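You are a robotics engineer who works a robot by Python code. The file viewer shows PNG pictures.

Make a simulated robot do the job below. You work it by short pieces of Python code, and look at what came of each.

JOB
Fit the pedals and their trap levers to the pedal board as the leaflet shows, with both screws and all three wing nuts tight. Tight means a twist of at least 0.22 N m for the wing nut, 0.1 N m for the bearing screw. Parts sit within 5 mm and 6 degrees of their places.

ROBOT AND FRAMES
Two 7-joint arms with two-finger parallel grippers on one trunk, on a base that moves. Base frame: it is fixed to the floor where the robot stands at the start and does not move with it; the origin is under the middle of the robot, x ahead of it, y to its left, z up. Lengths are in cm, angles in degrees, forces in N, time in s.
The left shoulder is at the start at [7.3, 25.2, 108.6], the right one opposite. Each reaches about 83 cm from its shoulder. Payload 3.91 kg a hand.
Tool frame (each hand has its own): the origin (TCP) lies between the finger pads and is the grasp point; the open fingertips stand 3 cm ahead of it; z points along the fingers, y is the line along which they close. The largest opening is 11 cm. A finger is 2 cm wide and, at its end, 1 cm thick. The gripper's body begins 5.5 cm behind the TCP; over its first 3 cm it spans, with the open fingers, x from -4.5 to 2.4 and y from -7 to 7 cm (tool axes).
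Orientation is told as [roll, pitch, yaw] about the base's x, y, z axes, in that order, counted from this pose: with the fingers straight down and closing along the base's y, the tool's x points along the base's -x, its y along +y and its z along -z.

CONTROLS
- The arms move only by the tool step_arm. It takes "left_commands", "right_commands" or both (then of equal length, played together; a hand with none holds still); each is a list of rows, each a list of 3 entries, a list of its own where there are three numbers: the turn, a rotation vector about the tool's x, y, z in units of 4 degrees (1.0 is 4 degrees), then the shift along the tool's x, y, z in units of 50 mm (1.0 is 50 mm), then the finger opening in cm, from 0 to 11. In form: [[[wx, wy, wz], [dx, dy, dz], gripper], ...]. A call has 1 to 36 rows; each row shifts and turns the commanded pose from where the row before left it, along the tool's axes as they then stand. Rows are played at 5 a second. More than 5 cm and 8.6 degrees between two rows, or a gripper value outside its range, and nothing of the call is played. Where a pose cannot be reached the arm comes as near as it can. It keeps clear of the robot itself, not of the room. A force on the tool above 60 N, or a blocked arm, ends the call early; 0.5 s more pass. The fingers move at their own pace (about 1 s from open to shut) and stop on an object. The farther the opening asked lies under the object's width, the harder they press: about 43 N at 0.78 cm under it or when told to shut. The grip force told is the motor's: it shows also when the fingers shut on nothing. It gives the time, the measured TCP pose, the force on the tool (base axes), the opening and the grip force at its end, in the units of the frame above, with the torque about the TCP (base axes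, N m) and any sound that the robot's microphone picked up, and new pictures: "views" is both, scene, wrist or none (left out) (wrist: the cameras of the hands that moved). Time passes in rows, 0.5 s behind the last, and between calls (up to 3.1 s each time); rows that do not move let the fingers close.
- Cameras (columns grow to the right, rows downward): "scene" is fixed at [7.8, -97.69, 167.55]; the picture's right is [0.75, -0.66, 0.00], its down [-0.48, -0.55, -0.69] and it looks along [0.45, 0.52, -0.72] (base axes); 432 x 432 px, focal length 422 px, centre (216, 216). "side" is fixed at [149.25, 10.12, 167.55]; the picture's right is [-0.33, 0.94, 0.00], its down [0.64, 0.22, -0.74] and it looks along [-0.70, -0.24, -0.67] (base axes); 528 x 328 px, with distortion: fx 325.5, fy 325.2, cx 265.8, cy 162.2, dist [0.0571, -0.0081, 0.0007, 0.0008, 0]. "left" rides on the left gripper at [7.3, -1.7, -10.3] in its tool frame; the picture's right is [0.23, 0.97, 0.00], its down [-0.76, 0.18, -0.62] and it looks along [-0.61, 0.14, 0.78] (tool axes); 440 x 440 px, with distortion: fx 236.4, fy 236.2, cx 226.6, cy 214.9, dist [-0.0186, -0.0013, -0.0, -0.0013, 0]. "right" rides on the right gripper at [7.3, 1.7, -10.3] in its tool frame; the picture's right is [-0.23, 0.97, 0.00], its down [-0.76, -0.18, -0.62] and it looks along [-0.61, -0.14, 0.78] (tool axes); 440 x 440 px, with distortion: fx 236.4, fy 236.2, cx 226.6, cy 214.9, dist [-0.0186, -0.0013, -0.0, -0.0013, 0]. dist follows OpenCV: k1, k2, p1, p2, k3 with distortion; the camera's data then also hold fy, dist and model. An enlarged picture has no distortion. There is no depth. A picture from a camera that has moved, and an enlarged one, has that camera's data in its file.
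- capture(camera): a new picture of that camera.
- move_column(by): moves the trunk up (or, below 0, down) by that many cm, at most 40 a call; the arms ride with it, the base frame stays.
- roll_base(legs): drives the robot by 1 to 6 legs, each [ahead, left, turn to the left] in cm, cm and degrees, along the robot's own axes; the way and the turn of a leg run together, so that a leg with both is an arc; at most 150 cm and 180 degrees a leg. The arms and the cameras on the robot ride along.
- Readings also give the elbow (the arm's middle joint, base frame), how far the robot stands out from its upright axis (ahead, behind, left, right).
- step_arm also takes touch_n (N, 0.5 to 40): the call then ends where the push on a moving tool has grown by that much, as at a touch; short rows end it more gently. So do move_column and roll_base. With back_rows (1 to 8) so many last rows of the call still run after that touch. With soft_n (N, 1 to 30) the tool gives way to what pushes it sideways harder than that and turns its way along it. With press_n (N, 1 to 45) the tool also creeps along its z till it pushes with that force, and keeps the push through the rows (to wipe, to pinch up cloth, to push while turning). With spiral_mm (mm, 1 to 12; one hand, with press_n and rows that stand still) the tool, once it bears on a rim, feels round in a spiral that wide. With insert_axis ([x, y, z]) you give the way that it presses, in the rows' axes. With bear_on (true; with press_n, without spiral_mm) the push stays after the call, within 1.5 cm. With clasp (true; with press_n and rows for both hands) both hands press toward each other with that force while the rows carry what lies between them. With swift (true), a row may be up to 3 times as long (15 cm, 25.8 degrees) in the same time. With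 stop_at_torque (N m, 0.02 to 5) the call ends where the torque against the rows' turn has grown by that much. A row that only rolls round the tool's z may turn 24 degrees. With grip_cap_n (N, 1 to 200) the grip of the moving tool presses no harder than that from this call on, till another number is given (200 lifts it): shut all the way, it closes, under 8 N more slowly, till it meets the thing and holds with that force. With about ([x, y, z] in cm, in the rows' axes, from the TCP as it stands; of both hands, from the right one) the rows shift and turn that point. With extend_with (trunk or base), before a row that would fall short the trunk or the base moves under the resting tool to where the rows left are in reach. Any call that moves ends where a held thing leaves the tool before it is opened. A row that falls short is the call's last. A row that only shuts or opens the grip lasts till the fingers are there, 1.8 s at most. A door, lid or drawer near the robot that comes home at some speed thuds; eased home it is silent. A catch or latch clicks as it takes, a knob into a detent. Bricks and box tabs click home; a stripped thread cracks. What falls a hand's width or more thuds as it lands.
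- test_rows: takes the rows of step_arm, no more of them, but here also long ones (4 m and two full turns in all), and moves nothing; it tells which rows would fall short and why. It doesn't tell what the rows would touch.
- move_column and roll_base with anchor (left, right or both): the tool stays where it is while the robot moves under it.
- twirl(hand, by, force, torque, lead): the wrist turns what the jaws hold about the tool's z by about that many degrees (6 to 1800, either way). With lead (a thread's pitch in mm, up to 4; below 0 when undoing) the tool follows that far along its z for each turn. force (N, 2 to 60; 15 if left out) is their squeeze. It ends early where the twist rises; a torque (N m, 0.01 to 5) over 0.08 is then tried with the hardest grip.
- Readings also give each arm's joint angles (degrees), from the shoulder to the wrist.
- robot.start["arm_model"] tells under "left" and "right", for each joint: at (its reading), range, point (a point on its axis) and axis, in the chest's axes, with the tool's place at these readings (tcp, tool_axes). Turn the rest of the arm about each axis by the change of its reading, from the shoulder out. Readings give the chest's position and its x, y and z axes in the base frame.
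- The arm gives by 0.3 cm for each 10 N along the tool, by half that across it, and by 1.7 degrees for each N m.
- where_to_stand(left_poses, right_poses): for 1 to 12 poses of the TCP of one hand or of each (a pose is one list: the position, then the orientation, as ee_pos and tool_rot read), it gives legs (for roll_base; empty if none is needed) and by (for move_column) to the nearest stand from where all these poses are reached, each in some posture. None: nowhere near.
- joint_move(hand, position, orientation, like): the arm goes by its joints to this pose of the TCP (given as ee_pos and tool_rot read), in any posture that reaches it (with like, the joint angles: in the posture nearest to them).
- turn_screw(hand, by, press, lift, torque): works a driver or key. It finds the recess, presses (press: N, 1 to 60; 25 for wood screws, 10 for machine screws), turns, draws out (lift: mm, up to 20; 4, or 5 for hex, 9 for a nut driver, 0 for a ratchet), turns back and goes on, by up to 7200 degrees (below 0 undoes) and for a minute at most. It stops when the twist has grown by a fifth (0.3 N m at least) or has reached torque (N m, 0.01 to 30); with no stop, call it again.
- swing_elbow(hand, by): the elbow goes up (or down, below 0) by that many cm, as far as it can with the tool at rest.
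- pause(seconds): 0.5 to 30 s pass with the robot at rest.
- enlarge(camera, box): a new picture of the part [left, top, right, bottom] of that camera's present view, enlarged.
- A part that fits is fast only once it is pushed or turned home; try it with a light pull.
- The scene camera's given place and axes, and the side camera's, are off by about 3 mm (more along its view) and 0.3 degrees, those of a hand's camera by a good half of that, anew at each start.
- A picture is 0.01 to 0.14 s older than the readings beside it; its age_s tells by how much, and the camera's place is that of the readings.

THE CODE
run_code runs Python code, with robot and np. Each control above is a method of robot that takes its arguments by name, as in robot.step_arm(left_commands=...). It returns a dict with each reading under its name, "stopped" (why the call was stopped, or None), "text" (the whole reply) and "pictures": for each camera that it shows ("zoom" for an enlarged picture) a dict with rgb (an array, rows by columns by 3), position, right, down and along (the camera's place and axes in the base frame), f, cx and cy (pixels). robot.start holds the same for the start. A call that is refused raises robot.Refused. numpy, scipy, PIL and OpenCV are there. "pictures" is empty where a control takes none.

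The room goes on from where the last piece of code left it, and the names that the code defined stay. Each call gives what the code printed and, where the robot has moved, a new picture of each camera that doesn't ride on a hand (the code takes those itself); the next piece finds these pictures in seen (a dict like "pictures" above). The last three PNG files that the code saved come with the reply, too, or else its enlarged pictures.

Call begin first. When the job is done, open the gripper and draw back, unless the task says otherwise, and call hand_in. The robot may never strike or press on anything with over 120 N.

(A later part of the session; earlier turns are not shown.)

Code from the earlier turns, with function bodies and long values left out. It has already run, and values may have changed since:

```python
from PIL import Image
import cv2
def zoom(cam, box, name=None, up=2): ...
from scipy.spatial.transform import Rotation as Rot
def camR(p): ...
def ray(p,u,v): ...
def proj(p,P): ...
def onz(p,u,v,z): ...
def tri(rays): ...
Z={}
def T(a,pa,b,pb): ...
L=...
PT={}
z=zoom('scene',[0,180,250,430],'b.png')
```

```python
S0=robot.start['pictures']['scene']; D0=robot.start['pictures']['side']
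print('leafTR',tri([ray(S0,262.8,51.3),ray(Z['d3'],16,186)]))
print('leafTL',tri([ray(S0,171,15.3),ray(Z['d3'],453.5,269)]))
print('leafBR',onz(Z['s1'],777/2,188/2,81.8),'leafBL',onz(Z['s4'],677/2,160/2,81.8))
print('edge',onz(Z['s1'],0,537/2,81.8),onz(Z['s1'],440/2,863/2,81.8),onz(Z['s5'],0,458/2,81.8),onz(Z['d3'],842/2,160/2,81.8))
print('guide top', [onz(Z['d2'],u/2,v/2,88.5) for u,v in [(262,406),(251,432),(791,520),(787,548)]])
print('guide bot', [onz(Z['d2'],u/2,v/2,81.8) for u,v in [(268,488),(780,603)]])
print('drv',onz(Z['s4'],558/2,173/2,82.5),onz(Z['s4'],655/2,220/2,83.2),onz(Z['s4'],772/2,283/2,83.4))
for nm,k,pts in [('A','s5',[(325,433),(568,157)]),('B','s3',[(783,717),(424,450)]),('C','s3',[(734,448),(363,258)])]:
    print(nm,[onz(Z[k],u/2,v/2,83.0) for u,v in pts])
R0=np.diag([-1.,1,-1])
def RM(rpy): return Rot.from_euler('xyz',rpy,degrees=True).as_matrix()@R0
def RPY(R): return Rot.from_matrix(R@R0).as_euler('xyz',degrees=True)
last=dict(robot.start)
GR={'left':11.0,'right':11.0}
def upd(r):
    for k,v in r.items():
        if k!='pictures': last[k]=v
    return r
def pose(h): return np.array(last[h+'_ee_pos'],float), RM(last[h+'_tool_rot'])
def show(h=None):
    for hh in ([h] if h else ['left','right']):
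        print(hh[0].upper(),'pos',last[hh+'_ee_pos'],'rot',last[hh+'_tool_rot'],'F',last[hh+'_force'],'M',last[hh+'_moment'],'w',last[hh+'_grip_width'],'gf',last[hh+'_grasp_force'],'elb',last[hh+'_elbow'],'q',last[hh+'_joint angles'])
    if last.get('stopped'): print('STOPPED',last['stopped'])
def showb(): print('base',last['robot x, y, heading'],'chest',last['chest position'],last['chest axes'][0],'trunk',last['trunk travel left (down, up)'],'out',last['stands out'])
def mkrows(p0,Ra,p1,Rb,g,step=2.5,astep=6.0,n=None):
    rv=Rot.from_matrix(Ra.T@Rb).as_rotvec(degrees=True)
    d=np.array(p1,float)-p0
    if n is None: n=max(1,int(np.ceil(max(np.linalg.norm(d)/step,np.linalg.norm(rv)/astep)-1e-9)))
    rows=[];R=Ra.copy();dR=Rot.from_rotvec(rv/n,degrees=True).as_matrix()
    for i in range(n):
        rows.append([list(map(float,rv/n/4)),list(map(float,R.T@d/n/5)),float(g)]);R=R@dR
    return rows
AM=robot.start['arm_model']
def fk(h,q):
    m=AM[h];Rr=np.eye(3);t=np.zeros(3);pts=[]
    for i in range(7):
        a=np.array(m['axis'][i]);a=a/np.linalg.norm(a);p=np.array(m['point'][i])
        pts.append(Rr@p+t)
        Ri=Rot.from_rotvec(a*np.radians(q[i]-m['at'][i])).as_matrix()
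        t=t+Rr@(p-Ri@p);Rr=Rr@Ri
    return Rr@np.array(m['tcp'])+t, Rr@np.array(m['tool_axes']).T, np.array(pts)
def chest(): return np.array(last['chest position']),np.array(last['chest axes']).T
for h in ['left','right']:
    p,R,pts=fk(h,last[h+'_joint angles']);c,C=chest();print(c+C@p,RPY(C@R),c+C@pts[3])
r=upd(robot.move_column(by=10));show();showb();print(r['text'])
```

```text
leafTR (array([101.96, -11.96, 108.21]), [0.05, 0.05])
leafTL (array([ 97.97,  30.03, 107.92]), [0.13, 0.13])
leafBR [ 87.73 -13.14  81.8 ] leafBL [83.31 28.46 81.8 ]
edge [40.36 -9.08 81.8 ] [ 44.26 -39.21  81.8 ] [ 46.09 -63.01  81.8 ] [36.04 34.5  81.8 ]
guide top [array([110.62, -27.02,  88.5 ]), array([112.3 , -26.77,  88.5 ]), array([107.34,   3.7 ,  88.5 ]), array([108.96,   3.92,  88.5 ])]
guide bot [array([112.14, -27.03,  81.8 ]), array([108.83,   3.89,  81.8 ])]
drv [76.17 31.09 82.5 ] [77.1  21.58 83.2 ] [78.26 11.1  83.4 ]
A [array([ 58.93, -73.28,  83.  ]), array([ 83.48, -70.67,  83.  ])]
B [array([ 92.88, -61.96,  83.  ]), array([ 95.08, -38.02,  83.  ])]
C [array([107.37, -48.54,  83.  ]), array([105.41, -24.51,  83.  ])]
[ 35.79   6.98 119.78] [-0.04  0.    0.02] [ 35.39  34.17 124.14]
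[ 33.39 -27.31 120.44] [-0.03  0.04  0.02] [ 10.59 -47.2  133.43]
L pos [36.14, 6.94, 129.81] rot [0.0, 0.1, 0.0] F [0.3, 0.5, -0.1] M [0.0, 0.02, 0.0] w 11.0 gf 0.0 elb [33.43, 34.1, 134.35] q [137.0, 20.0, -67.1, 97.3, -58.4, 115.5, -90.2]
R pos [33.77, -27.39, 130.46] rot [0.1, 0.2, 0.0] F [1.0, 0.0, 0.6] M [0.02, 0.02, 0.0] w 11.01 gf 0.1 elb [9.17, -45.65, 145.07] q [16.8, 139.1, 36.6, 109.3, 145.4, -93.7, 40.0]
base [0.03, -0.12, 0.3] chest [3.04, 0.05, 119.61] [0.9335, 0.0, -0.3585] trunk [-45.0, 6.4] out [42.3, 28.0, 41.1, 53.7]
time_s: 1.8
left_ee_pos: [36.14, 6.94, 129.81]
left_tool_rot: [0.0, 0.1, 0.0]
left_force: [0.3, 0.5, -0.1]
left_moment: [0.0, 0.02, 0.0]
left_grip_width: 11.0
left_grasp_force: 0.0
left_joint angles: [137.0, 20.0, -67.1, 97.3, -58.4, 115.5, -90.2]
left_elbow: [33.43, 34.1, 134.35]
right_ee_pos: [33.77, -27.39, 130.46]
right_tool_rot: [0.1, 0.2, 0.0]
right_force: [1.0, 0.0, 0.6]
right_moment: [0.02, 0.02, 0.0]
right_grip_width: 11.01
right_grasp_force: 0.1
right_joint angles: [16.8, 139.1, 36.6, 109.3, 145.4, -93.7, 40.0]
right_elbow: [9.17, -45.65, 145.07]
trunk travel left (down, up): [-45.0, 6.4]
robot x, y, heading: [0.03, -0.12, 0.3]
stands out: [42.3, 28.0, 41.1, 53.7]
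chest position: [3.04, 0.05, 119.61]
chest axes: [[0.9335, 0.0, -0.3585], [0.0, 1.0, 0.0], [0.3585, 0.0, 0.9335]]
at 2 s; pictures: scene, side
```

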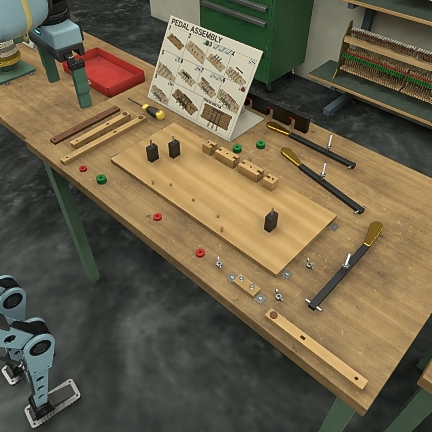

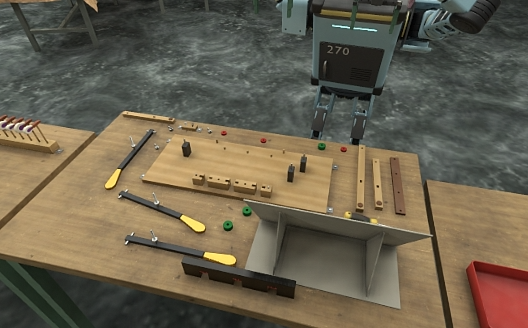

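```python
def base_to(x,y,hd,**kw):
    bx,by,bh=last['robot x, y, heading']
    a=np.radians(bh);d=np.array([x-bx,y-by])
    ah=d@[np.cos(a),np.sin(a)];lf=d@[-np.sin(a),np.cos(a)]
    legs=[]
    if np.hypot(ah,lf)>0.3: legs.append([float(ah),float(lf),0.0])
    if abs(hd-bh)>0.5: legs.append([0.0,0.0,float(hd-bh)])
    r=upd(robot.roll_base(legs=legs,**kw));showb()
    if r['stopped']: print('STOPPED',r['stopped'])
    return r
r=base_to(16,-31,5.8);show()
Z['t1']=zoom('side',[170,0,370,124],'a.png')
Z['t2']=zoom('scene',[0,100,250,350],'b.png')
```

```text
base [15.74, -31.67, 5.0] chest [18.46, -31.31, 119.68] [0.9303, 0.0821, -0.3575] trunk [-44.8, 6.7] out [42.1, 28.0, 41.0, 53.7]
L pos [50.49, -21.39, 129.9] rot [0.0, -0.1, 5.0] F [0.8, -0.2, 0.5] M [0.03, 0.01, 0.01] w 11.0 gf 0.0 elb [45.82, 5.36, 134.21] q [137.1, 20.0, -67.1, 97.4, -58.5, 115.5, -90.1]
R pos [51.31, -55.67, 130.4] rot [0.1, 0.0, 5.0] F [0.1, 0.1, 0.3] M [0.0, 0.02, 0.01] w 11.01 gf 0.1 elb [28.34, -76.07, 145.01] q [17.0, 139.1, 36.6, 109.4, 145.4, -93.7, 40.1]
at 6 s; pictures: scene, side, a.png, b.png
```

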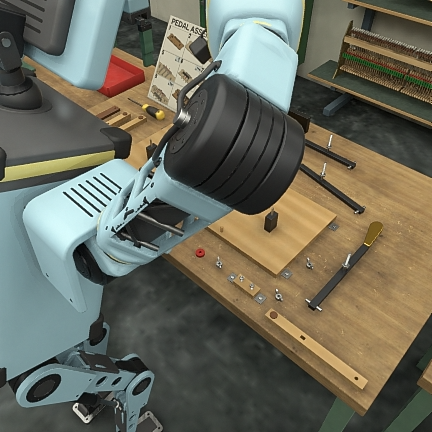

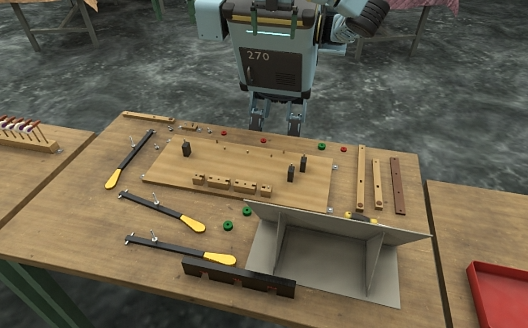

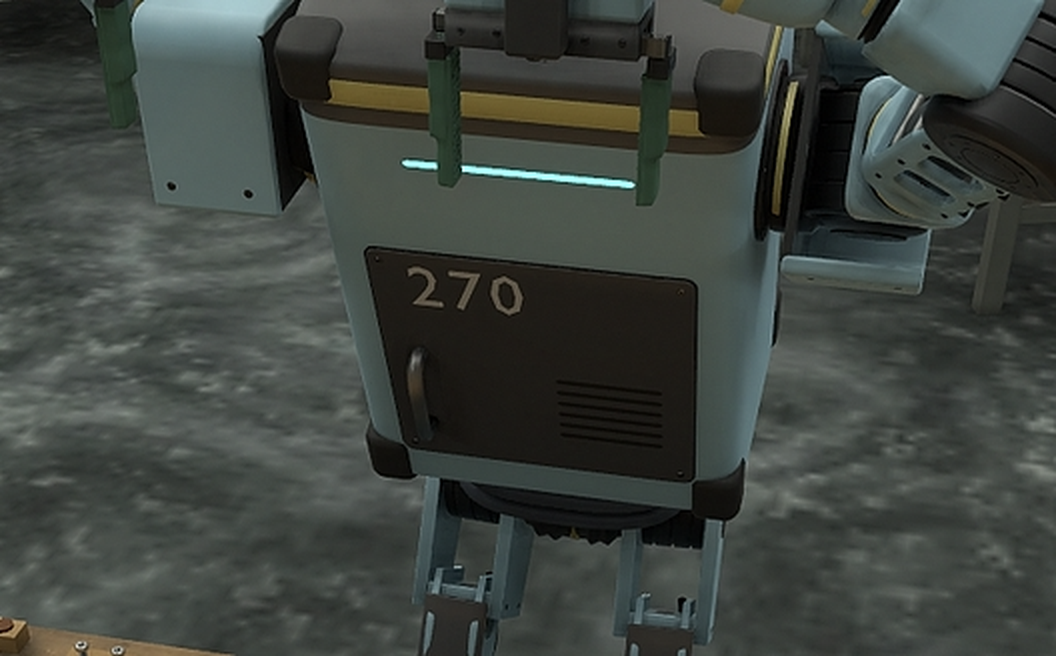

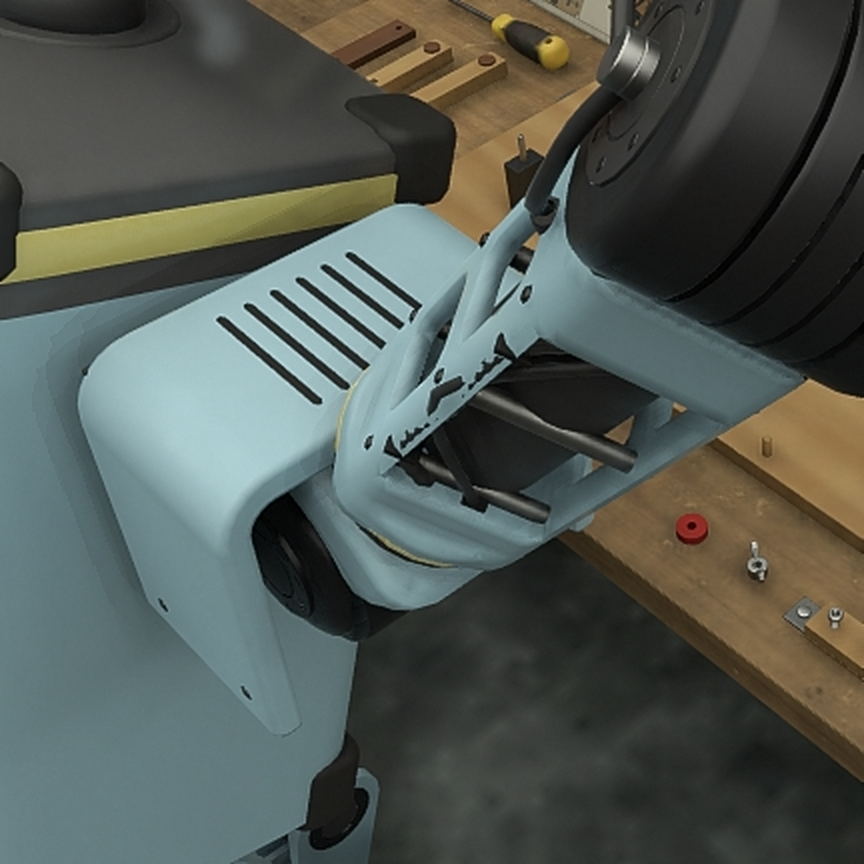

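```python
print('bottom corner',T('t2',(350,790),'t1',(385,460)),'top corner',T('t2',(450,160),'t1',(300,75)))
def send(h,rows,**kw):
    r=None
    for i in range(0,len(rows),36):
        r=upd(robot.step_arm(**{h+'_commands':rows[i:i+36]},**kw))
        if r['stopped']: break
    GR[h]=rows[-1][2]
    return r
def extra(r):
    ks=('time_s','left_','right_','trunk travel','robot x','stands out','chest ')
    t=[l for l in r['text'].split('\n') if not l.startswith(ks)]
    if t: print('  >>',' | '.join(t))
def asR(rot,h):
    if rot is None: return pose(h)[1]
    rot=np.array(rot,float); return rot if rot.shape==(3,3) else RM(rot)
def test(h,pos,rot=None):
    p0,Ra=pose(h);Rb=asR(rot,h)
    d=np.linalg.norm(np.array(pos)-p0);a=np.degrees(Rot.from_matrix(Ra.T@Rb).magnitude())
    n=int(min(36,max(1,np.ceil(max(d/3,a/7)))))
    r=robot.test_rows(**{h+'_commands':mkrows(p0,Ra,pos,Rb,GR[h],n=n)});return r
def goto(h,pos,rot=None,g=None,step=2.5,astep=6.0,quiet=False,**kw):
    p0,Ra=pose(h);Rb=asR(rot,h);g=GR[h] if g is None else g
    r=send(h,mkrows(p0,Ra,pos,Rb,g,step,astep),**kw)
    if not quiet: show(h)
    extra(r);return r
r=test('right',[55,-45,105],[0,0,5.8]);print(r)
r=test('left',[52,-12,105],[0,0,5.8]);print(r['text'])
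```

```text
bottom corner (array([ 18.33, -47.88,  86.48]), [0.58, 0.58]) top corner (array([ 33.74, -46.  , 125.58]), [0.51, 0.51])
{'stopped': None, 'text': 'every row is in reach', 'every row is in reach': '', 'pictures': {}}
every row is in reach
at 6 s; pictures: scene, side
```

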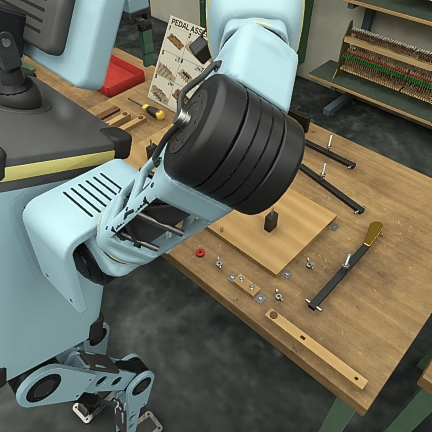

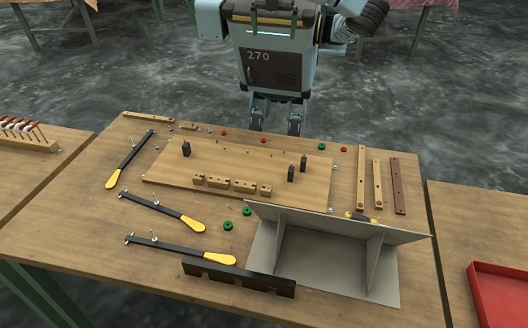

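```python
r=goto('right',[62,-48,106],[0,0,5.8])
r=goto('left',[60,-10,106],[0,0,5.8])
showb()
def cap(cam,name=None,up=2):
    z=robot.capture(camera=cam)['pictures'][cam]
    if name:
        im=Image.fromarray(z['rgb']);im.resize((int(im.width*up),int(im.height*up)),Image.LANCZOS).save(name)
    return z
zl=cap('left','a.png');zr=cap('right','b.png')
for h,z in [('left',zl),('right',zr)]:
    p,R=pose(h);print(h,R.T@(z['position']-p),(R.T@camR(z)).T)
```

```text
R pos [61.94, -48.12, 106.05] rot [-0.1, 0.2, 6.1] F [-0.4, -0.6, -0.5] M [0.0, -0.01, 0.0] w 11.01 gf 0.0 elb [47.06, -73.7, 133.37] q [-32.3, 139.8, 54.7, 112.2, 112.6, -72.2, 58.7]
  >> right joints allow a turn about the tool's z of: [110.0, -230.0]
L pos [60.06, -10.07, 105.84] rot [0.1, 0.2, 5.9] F [-0.1, 0.6, -1.0] M [-0.03, 0.01, 0.01] w 11.0 gf 0.1 elb [43.12, 15.63, 124.79] q [123.4, 40.3, -95.8, 107.5, -80.0, 89.4, -112.4]
  >> left joints allow a turn about the tool's z of: [60.0, -290.0]
base [15.75, -31.67, 5.0] chest [18.55, -31.11, 119.81] [0.9311, 0.0822, -0.3554] trunk [-44.8, 6.7] out [51.2, 28.0, 51.1, 52.5]
left [  7.05  -1.75 -10.32] [[ 0.23  0.97  0.  ]
 [-0.76  0.18 -0.62]
 [-0.61  0.14  0.78]]
right [  7.21   1.84 -10.33] [[-0.23  0.97  0.  ]
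 [-0.76 -0.18 -0.62]
 [-0.61 -0.14  0.78]]
at 11 s; pictures: scene, side, a.png, b.png
```

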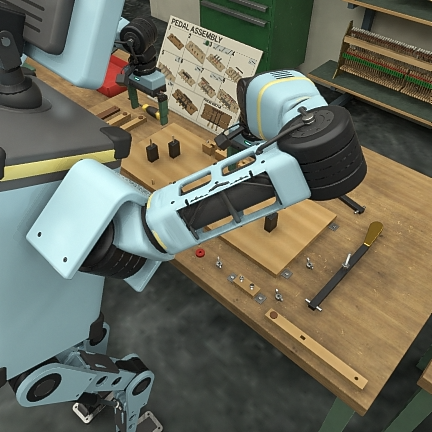

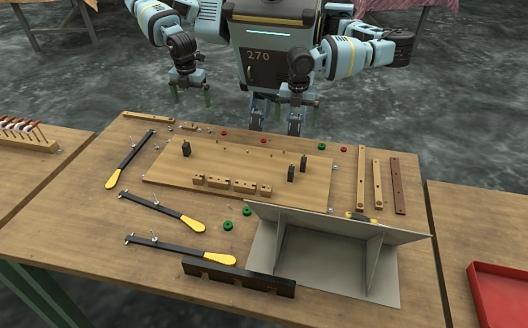

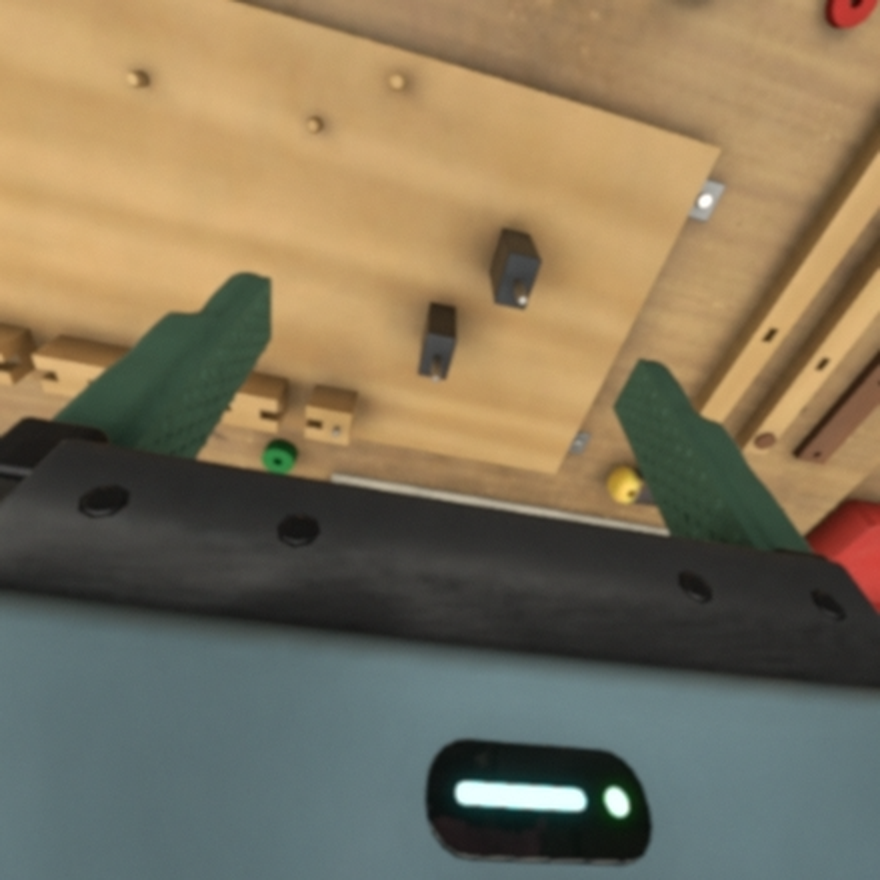

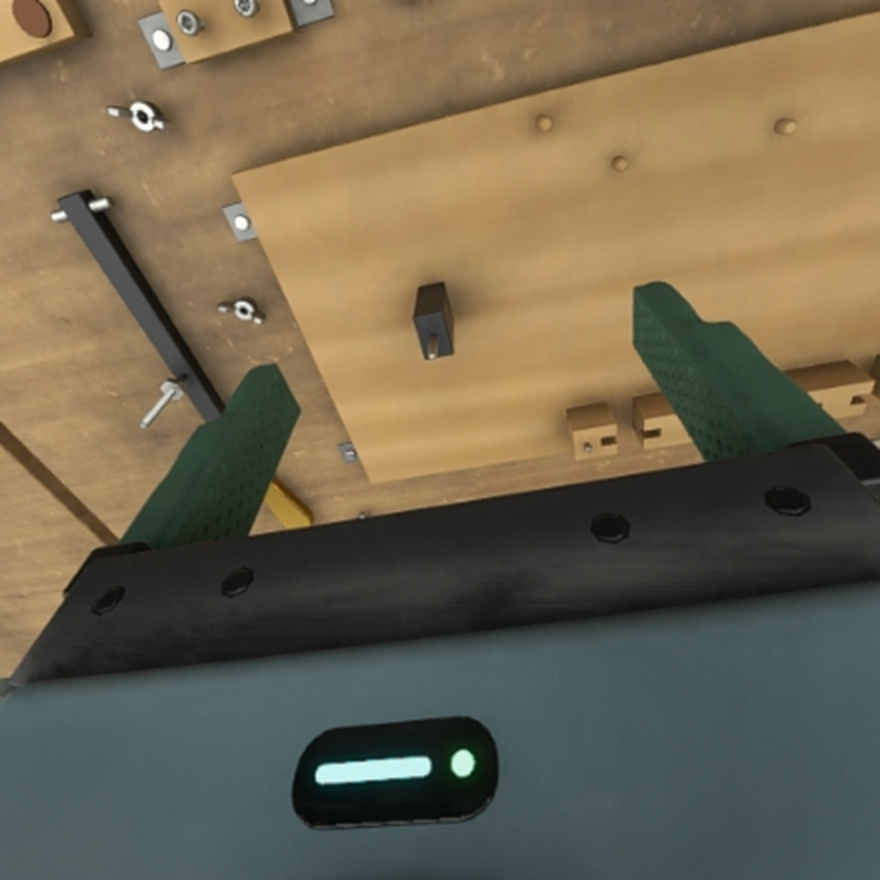

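```python
LOG={'left':[],'right':[]}
def rec(h):
    z=cap(h);p,R=pose(h);c,C=chest();pf,Rf,_=fk(h,last[h+'_joint angles'])
    LOG[h].append(dict(p=p,R=R,cp=np.array(z['position']),cR=camR(z),pf=c+C@pf,Rf=C@Rf))
    return z
for i,(dx,dy,dz) in enumerate([(0,0,0),(0.2,0,0),(0.2,0,0),(0,0.2,0),(0,0.2,0),(0,0,-0.2),(-0.2,0,0),(-0.2,0,0),(0,-0.2,0),(0,-0.2,0),(0,0,0.2),(0.02,0,0),(0.02,0,0),(0.02,0,0)]):
    rows=[[[0,0,0],[dx,dy,dz],11.0]]
    upd(robot.step_arm(left_commands=rows,right_commands=rows))
    for h in ['left','right']: rec(h)
for h in ['right','left']:
    e0=LOG[h][0]
    for e in LOG[h]:
        print(h[0],'tcp',e0['R'].T@(e['p']-e0['p']),'cam',e0['R'].T@(e['cp']-e0['cp']),'fk',e0['R'].T@(e['pf']-e0['pf']),'camrot',Rot.from_matrix(e0['cR'].T@e['cR']).as_rotvec(degrees=True),'off',e['R'].T@(e['cp']-e['p']))
```

```text
r tcp [0. 0. 0.] cam [0. 0. 0.] fk [0. 0. 0.] camrot [0. 0. 0.] off [  7.2    1.84 -10.33]
r tcp [ 0.98 -0.04 -0.19] cam [ 0.99 -0.19 -0.19] fk [ 1.04 -0.07 -0.13] camrot [ 0.01  0.08 -0.12] off [  7.21   1.69 -10.33]
r tcp [ 2.09 -0.13 -0.21] cam [ 2.03 -0.11 -0.08] fk [ 2.09 -0.05 -0.  ] camrot [ 0.06  0.03 -0.01] off [  7.15   1.85 -10.2 ]
r tcp [ 1.94  1.11 -0.06] cam [ 1.78  0.92 -0.09] fk [ 2.08  1.17 -0.  ] camrot [ 0.01 -0.03 -0.02] off [  7.04   1.64 -10.36]
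r tcp [ 1.87  2.04 -0.11] cam [ 1.79  1.97 -0.1 ] fk [2.15 2.08 0.03] camrot [ 0.08 -0.02 -0.03] off [  7.12   1.77 -10.32]
r tcp [ 1.97  2.03 -1.15] cam [ 1.89  1.97 -1.13] fk [ 2.23  2.02 -1.06] camrot [-0.01 -0.01  0.04] off [  7.13   1.79 -10.31]
r tcp [ 0.83  2.08 -1.02] cam [ 0.85  1.85 -1.14] fk [ 1.13  1.97 -0.99] camrot [ 0.11  0.02 -0.17] off [  7.25   1.62 -10.43]
r tcp [-0.15  1.9  -1.1 ] cam [-0.16  1.86 -0.91] fk [-0.02  1.95 -0.94] camrot [ 0.13 -0.07 -0.08] off [  7.21   1.8  -10.12]
r tcp [-0.23  1.02 -1.15] cam [-0.06  0.97 -1.04] fk [ 0.08  1.13 -1.23] camrot [ 0.03  0.06 -0.07] off [  7.37   1.79 -10.22]
r tcp [-0.1  -0.03 -1.21] cam [-0.09 -0.13 -1.07] fk [ 0.03  0.05 -1.2 ] camrot [ 0.13 -0.06 -0.1 ] off [  7.2    1.74 -10.19]
r tcp [-0.14 -0.   -0.15] cam [-0.14 -0.06 -0.18] fk [ 0.05  0.07 -0.1 ] camrot [ 0.02 -0.04 -0.13] off [  7.2    1.79 -10.36]
r tcp [-0.03 -0.03 -0.11] cam [-0.02 -0.07 -0.09] fk [ 0.17  0.11 -0.14] camrot [-0.    0.1  -0.09] off [  7.21   1.79 -10.31]
r tcp [ 0.14 -0.06 -0.05] cam [ 0.09 -0.13 -0.05] fk [ 0.23  0.03 -0.18] camrot [-0.04 -0.03 -0.1 ] off [  7.16   1.77 -10.33]
r tcp [ 0.29  0.06 -0.1 ] cam [ 0.18 -0.06 -0.14] fk [ 0.33  0.15 -0.13] camrot [ 0.11 -0.    0.  ] off [  7.1    1.71 -10.37]
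l tcp [0. 0. 0.] cam [0. 0. 0.] fk [0. 0. 0.] camrot [0. 0. 0.] off [  7.05  -1.74 -10.33]
l tcp [ 0.88  0.04 -0.16] cam [ 1.13  0.1  -0.04] fk [ 0.98  0.   -0.09] camrot [-0.11  0.07 -0.1 ] off [  7.26  -1.7  -10.23]
l tcp [1.84 0.1  0.02] cam [2.02 0.15 0.07] fk [ 1.98 -0.02 -0.01] camrot [-0.09 -0.05 -0.09] off [  7.19  -1.71 -10.3 ]
l tcp [ 1.81  1.25 -0.07] cam [2.08 1.18 0.04] fk [ 2.    1.05 -0.11] camrot [ 0.09 -0.09 -0.12] off [  7.3   -1.83 -10.23]
l tcp [ 1.97  2.11 -0.16] cam [ 2.14  2.22 -0.06] fk [2.14 2.02 0.01] camrot [-0.08 -0.02 -0.07] off [  7.2   -1.65 -10.24]
l tcp [ 1.87  2.03 -1.1 ] cam [ 2.    2.2  -1.08] fk [ 2.18  1.95 -1.08] camrot [-0.05 -0.01 -0.09] off [  7.16  -1.58 -10.32]
l tcp [ 0.89  2.02 -1.19] cam [ 0.92  2.06 -1.08] fk [ 1.16  1.92 -1.06] camrot [-0.01  0.07 -0.05] off [  7.09  -1.71 -10.22]
l tcp [-0.21  1.94 -1.08] cam [ 0.01  2.11 -1.12] fk [ 0.02  1.96 -1.04] camrot [ 0.04  0.02 -0.16] off [  7.27  -1.58 -10.37]
l tcp [-0.06  1.05 -1.33] cam [ 0.11  1.21 -1.16] fk [ 0.11  1.06 -1.2 ] camrot [ 0.1  -0.06 -0.14] off [  7.2   -1.6  -10.17]
l tcp [ 0.04  0.25 -1.19] cam [-0.01  0.15 -1.16] fk [ 0.08  0.09 -1.25] camrot [ 0.02 -0.07 -0.06] off [  6.98  -1.85 -10.31]
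l tcp [-0.02  0.04 -0.3 ] cam [ 0.01  0.13 -0.19] fk [ 0.08  0.04 -0.25] camrot [ 0.04 -0.03 -0.07] off [  7.06  -1.66 -10.23]
l tcp [ 0.16  0.06 -0.28] cam [ 0.21  0.17 -0.12] fk [ 0.28  0.01 -0.28] camrot [-0.05  0.03  0.02] off [  7.09  -1.64 -10.18]
l tcp [ 0.16  0.06 -0.3 ] cam [ 0.21  0.17 -0.13] fk [ 0.26  0.06 -0.29] camrot [-0.05  0.03  0.03] off [  7.09  -1.64 -10.17]
l tcp [ 0.18  0.08 -0.16] cam [ 0.55  0.2  -0.09] fk [ 0.39  0.09 -0.14] camrot [ 0.06  0.01 -0.02] off [  7.4   -1.64 -10.27]
at 21 s; pictures: scene, side
```

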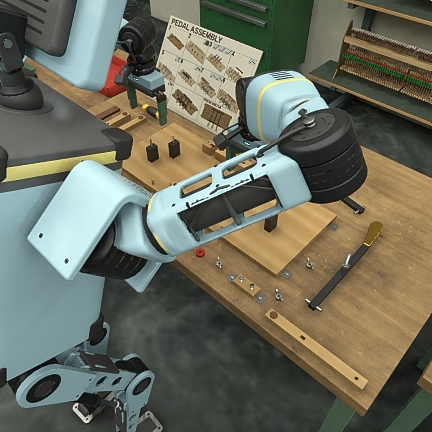

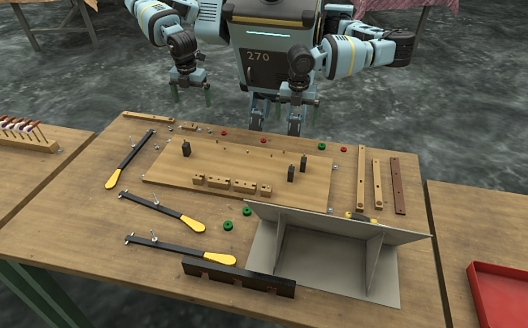

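```python
a=zoom('left',[220,60,330,170]);b=zoom('right',[30,0,140,110])
print({k:(v if k!='rgb' else v.shape) for k,v in a.items()})
Image.fromarray(np.hstack([a['rgb'],b['rgb']])).resize((1320,660),Image.LANCZOS).save('a.png')
for h,c in [('right',[57,-62,101]),('left',[55,8,101])]:
    for rot in [[0,0,-90],[0,0,-45],[0,0,45],[0,0,90],[0,0,135],[0,0,-135],[0,-25,0],[0,20,0],[25,0,0],[-25,0,0]]:
        print(h,rot,test(h,c,rot)['text'][:200])
```

```text
{'position': array([ 52.69, -12.42, 116.23]), 'right': array([-0.33,  0.94,  0.  ]), 'down': array([0.74, 0.26, 0.62]), 'along': array([ 0.59,  0.2 , -0.78]), 'f': 927.0, 'cx': 26.9, 'cy': 616.1, 'age_s': 0.021, 'rgb': (440, 440, 3)}
right [0, 0, -90] every row is in reach
right [0, 0, -45] every row is in reach
right [0, 0, 45] every row is in reach
right [0, 0, 90] every row is in reach
right [0, 0, 135] every row is in reach
right [0, 0, -135] every row is in reach
right [0, -25, 0] every row is in reach
right [0, 20, 0] every row is in reach
right [25, 0, 0] every row is in reach
right [-25, 0, 0] every row is in reach
left [0, 0, -90] left hand would fall short: row 8, 9, 10, 11, 12, 13, 14 (row 8: joint 7 at its end (1 is at the shoulder); short by 0.7 cm and 4.0 degrees; another posture of the arm reaches the last pose; with exte
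left [0, 0, -45] left hand would fall short: row 7, 8 (row 7: joint 7 at its end (1 is at the shoulder); short by 0.6 cm and 2.0 degrees; another posture of the arm reaches the last pose; with extend_with the robot lo
left [0, 0, 45] every row is in reach
left [0, 0, 90] every row is in reach
left [0, 0, 135] every row is in reach
left [0, 0, -135] left hand would fall short: row 9, 10, 11, 12, 13, 14, 15, 16, 17, 18, 19, 20, 21 (row 9: joint 7 at its end (1 is at the shoulder); short by 0.8 cm and 6.0 degrees; another posture of the arm reaches
left [0, -25, 0] every row is in reach
left [0, 20, 0] every row is in reach
left [25, 0, 0] every row is in reach
left [-25, 0, 0] every row is in reach
at 21 s; pictures: scene, side, a.png
```

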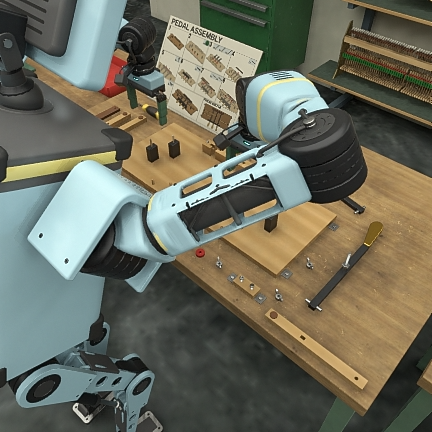

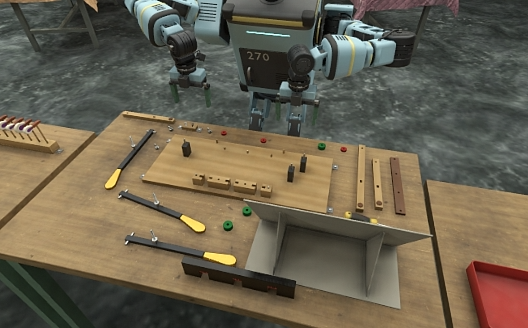

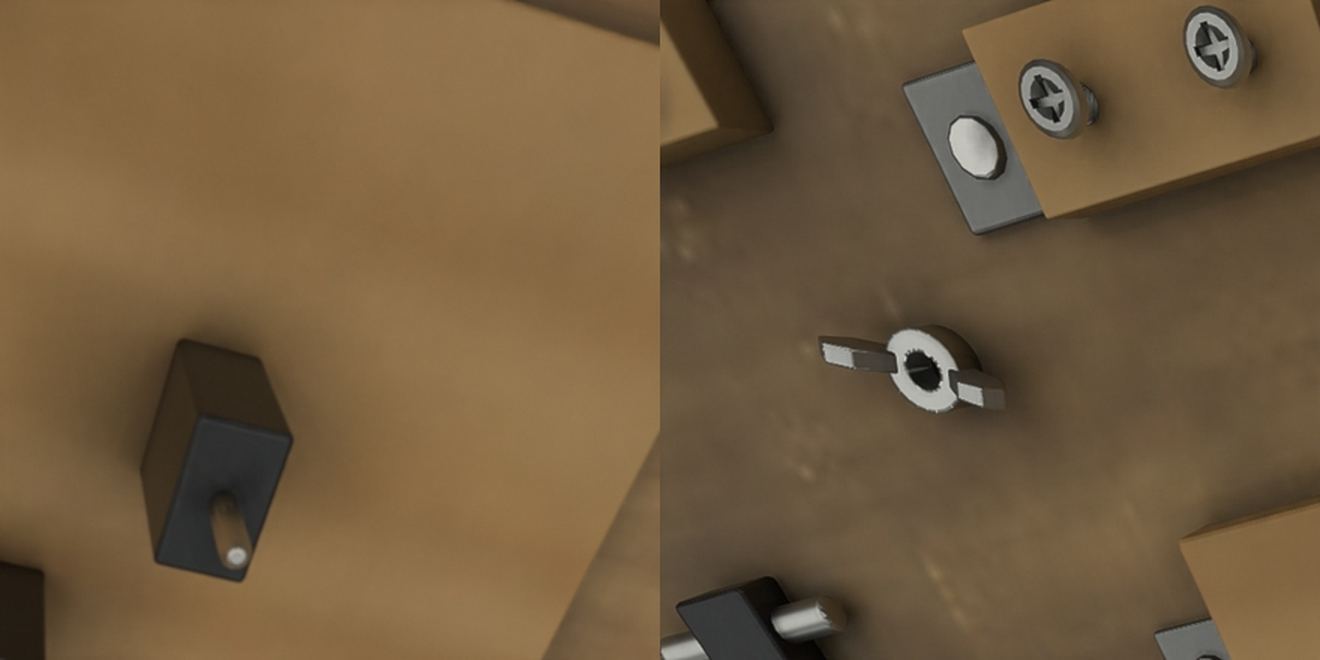

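```python
VIEWS=[]
def view(h):
    ps=[zoom(h,b) for b in ([0,0,200,200],[120,0,320,200],[240,0,440,200])]
    p,R=pose(h)
    VIEWS.append(dict(h=h,p=p,R=R,pics=ps,cp=np.array(ps[0]['position']),cR=camR(ps[0])))
for pos,rot in [([58,-58,101],[0,0,0]),([60,-62,98],[0,0,45]),([57,-62,100],[0,0,90]),([56,-60,99],[0,0,135]),([57,-55,103],[0,0,60]),([58,-58,99],[0,-25,0]),([62,-60,102],[0,20,0]),([58,-64,99],[25,0,0]),([58,-56,100],[-25,0,-20]),([58,-62,98],[0,0,-45]),([56,-62,100],[0,0,-90]),([54,-60,99],[0,0,-135]),([56,-50,100],[0,0,-60]),([56,-46,98],[0,0,0]),([56,-38,100],[0,0,0])]:
    t=test('right',pos,rot)['text']
    if 'every row' not in t: print('skip',pos,rot,t[:150]);continue
    r=goto('right',pos,rot,quiet=True);print(last['right_ee_pos'],last['right_tool_rot'],last['right_elbow'],r['stopped'])
    view('right')
goto('right',[55,-55,108],[0,0,0])
Image.fromarray(np.vstack([np.hstack([p['rgb'] for p in v['pics']]) for v in VIEWS[1:4]])).resize((880,880)).save('a.png')
```

```text
>> right joints allow a turn about the tool's z of: [110.0, -230.0]
[57.93, -58.18, 101.16] [-0.1, -0.4, 0.1] [40.87, -82.11, 128.88] None
  >> right joints allow a turn about the tool's z of: [160.0, -180.0]
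[60.03, -61.87, 97.84] [0.1, 0.3, 44.9] [40.23, -83.56, 126.17] None
  >> right joints allow a turn about the tool's z of: [220.0, -130.0]
[56.99, -61.95, 100.0] [-0.1, 0.1, 89.8] [37.89, -84.95, 126.0] None
  >> right joints allow a turn about the tool's z of: [260.0, -90.0]
[56.04, -60.13, 99.06] [0.0, -0.1, 135.2] [39.01, -84.28, 126.11] None
  >> right joints allow a turn about the tool's z of: [180.0, -180.0]
[57.05, -54.83, 103.04] [-0.3, -0.1, 59.9] [42.2, -80.74, 130.44] None
  >> right joints allow a turn about the tool's z of: [90.0, -280.0]
[57.91, -58.12, 98.87] [0.2, -25.1, 0.1] [37.76, -85.3, 125.22] None
  >> right joints allow a turn about the tool's z of: [140.0, -220.0]
[62.14, -60.0, 102.09] [-0.1, 20.3, 0.0] [45.48, -78.24, 128.56] None
  >> right joints allow a turn about the tool's z of: [140.0, -200.0]
[57.93, -63.93, 99.08] [25.2, -0.3, 0.0] [31.92, -88.21, 121.05] None
  >> right joints allow a turn about the tool's z of: [80.0, -260.0]
[57.85, -55.96, 100.01] [-25.3, 0.3, -20.1] [48.71, -73.58, 130.88] None
  >> right joints allow a turn about the tool's z of: [70.0, -270.0]
[58.21, -61.97, 97.8] [0.2, 0.0, -45.0] [39.08, -84.6, 125.81] None
  >> right joints allow a turn about the tool's z of: [20.0, -320.0]
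[55.87, -61.93, 99.98] [0.2, -0.1, -90.3] [36.96, -85.66, 125.84] None
skip [54, -60, 99] [0, 0, -135] right hand would fall short: row 7 (row 7: joint 2, 7 at its end (1 is at the shoulder); short by 0.5 cm and 5.0 degrees; another posture of the arm r
  >> right joints allow a turn about the tool's z of: [40.0, -310.0]
[55.99, -50.14, 100.1] [-0.3, 0.0, -59.5] [46.15, -77.49, 129.76] None
  >> right joints allow a turn about the tool's z of: [90.0, -250.0]
[56.15, -45.99, 98.12] [0.0, -0.1, -0.2] [49.36, -73.97, 128.67] None
skip [56, -38, 100] [0, 0, 0] right hand would fall short: row 3 (row 3: joint 1, 2 at its end (1 is at the shoulder); short by 0.5 cm and 0.0 degrees; another posture of the arm r
R pos [54.74, -55.02, 107.83] rot [0.2, 0.0, -0.2] F [-0.2, 0.5, 0.1] M [-0.04, 0.01, -0.01] w 11.01 gf 0.1 elb [40.52, -82.08, 130.2] q [-34.0, 119.7, 60.9, 128.2, 105.9, -82.1, 67.5]
  >> right joints allow a turn about the tool's z of: [120.0, -240.0]
at 50 s; pictures: scene, side, a.png
```

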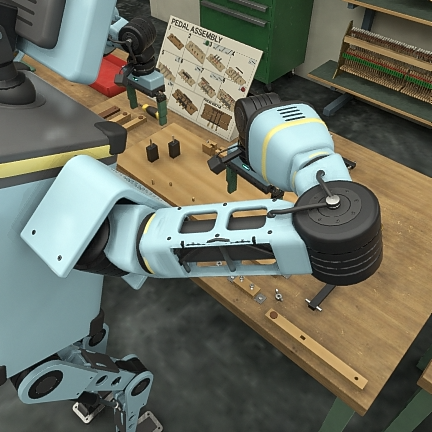

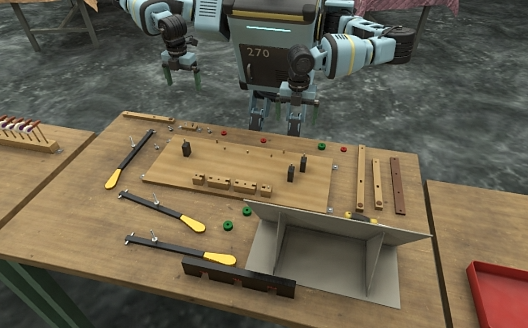

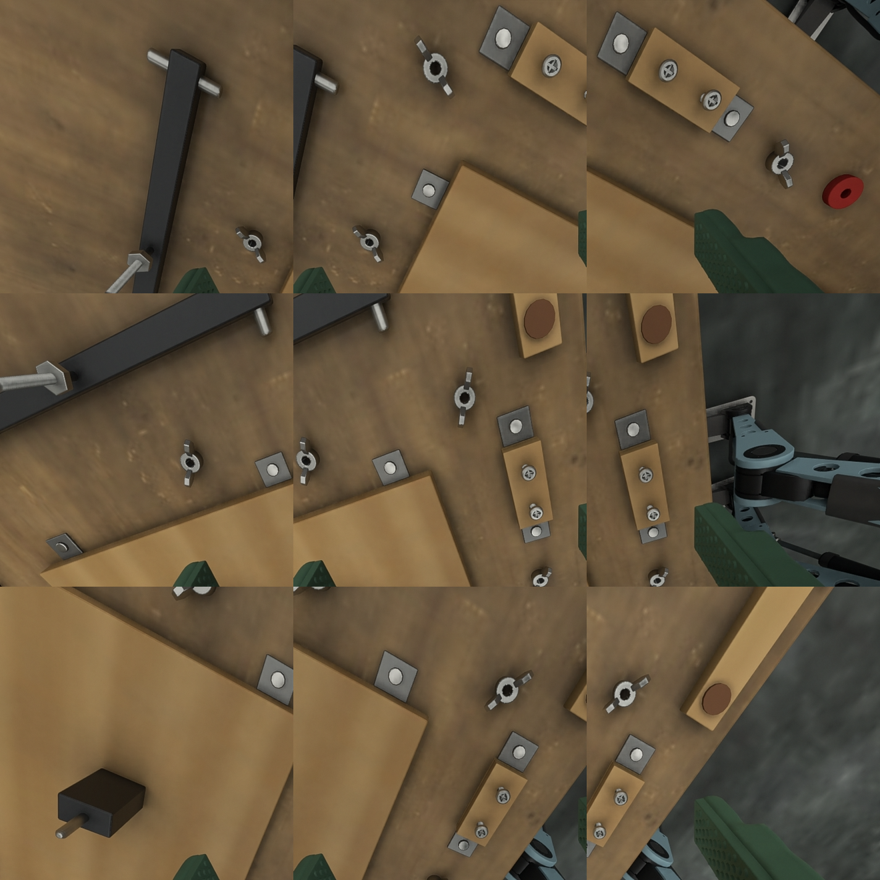

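```python
def extra(r):
    ks=('time_s','left_','right_','trunk travel','robot x','stands out','chest ','left joints allow','right joints allow')
    t=[l for l in r['text'].split('\n') if not l.startswith(ks)]
    if t: print('  >>',' | '.join(t))
for pos,rot in [([56,8,102],[0,0,0]),([57,12,99],[0,0,45]),([55,10,100],[0,0,90]),([54,10,99],[0,0,135]),([53,12,100],[0,0,180]),([53,12,100],[0,0,215]),([54,10,103],[0,0,120]),([56,8,103],[0,0,40]),([56,12,99],[0,-25,20]),([58,10,102],[0,20,20]),([56,6,100],[25,0,30]),([56,14,100],[-25,0,0]),([55,12,98],[0,0,-20]),([55,-4,101],[0,0,0]),([55,-18,100],[0,0,0]),([55,-25,99],[0,0,40])]:
    t=test('left',pos,rot)['text']
    if 'every row' not in t: print('skip',pos,rot,t[:150]);continue
    r=goto('left',pos,rot,quiet=True);print(last['left_ee_pos'],last['left_tool_rot'],last['left_elbow'],r['stopped'])
    view('left')
goto('left',[52,-5,106],[0,0,6])
Image.fromarray(np.vstack([np.hstack([p['rgb'] for p in v['pics']]) for v in VIEWS[14:17]])).resize((880,880)).save('a.png')
```

```text
[56.01, 7.82, 101.86] [-0.3, 0.0, 0.1] [30.14, 25.17, 121.16] None
[56.98, 11.98, 99.09] [0.0, 0.0, 44.6] [29.24, 25.76, 120.3] None
[55.01, 10.18, 100.07] [0.3, -0.3, 90.1] [28.58, 25.65, 120.54] None
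[53.98, 9.76, 98.9] [-0.1, 0.5, 134.9] [27.57, 26.22, 120.16] None
[53.04, 12.2, 100.04] [-0.3, -0.1, -179.8] [25.71, 26.57, 120.23] None
[52.97, 11.87, 100.0] [-0.1, 0.1, -144.9] [25.91, 26.44, 120.02] None
[54.03, 9.96, 102.98] [0.1, 0.3, 119.9] [27.36, 25.97, 121.17] None
[56.02, 8.03, 102.94] [0.3, 0.2, 40.1] [30.53, 24.93, 121.33] None
[55.99, 12.09, 99.12] [-0.2, -25.0, 20.1] [23.63, 27.02, 119.33] None
[58.0, 9.83, 101.95] [-0.1, 20.1, 19.8] [35.08, 22.54, 120.91] None
[55.98, 6.13, 99.99] [24.9, -0.5, 29.8] [38.24, 20.54, 122.26] None
[56.02, 14.09, 100.05] [-25.1, -0.1, 0.4] [25.16, 26.63, 119.68] None
[54.94, 12.07, 97.94] [-0.1, 0.1, -20.1] [27.57, 26.09, 119.85] None
[54.97, -4.12, 101.06] [0.3, 0.3, 0.0] [37.85, 21.29, 121.51] None
[54.91, -18.02, 100.08] [0.1, 0.1, -0.1] [46.63, 11.47, 121.96] None
[55.01, -25.05, 98.92] [-0.5, -0.3, 40.2] [49.63, 5.42, 121.84] None
L pos [52.16, -5.04, 106.18] rot [-0.1, 0.4, 6.2] F [0.0, 0.6, 0.1] M [0.01, 0.04, -0.01] w 11.0 gf 0.1 elb [36.61, 21.34, 123.47] q [124.8, 55.5, -93.8, 125.4, -78.9, 91.6, -109.1]
at 86 s; pictures: scene, side, a.png
```

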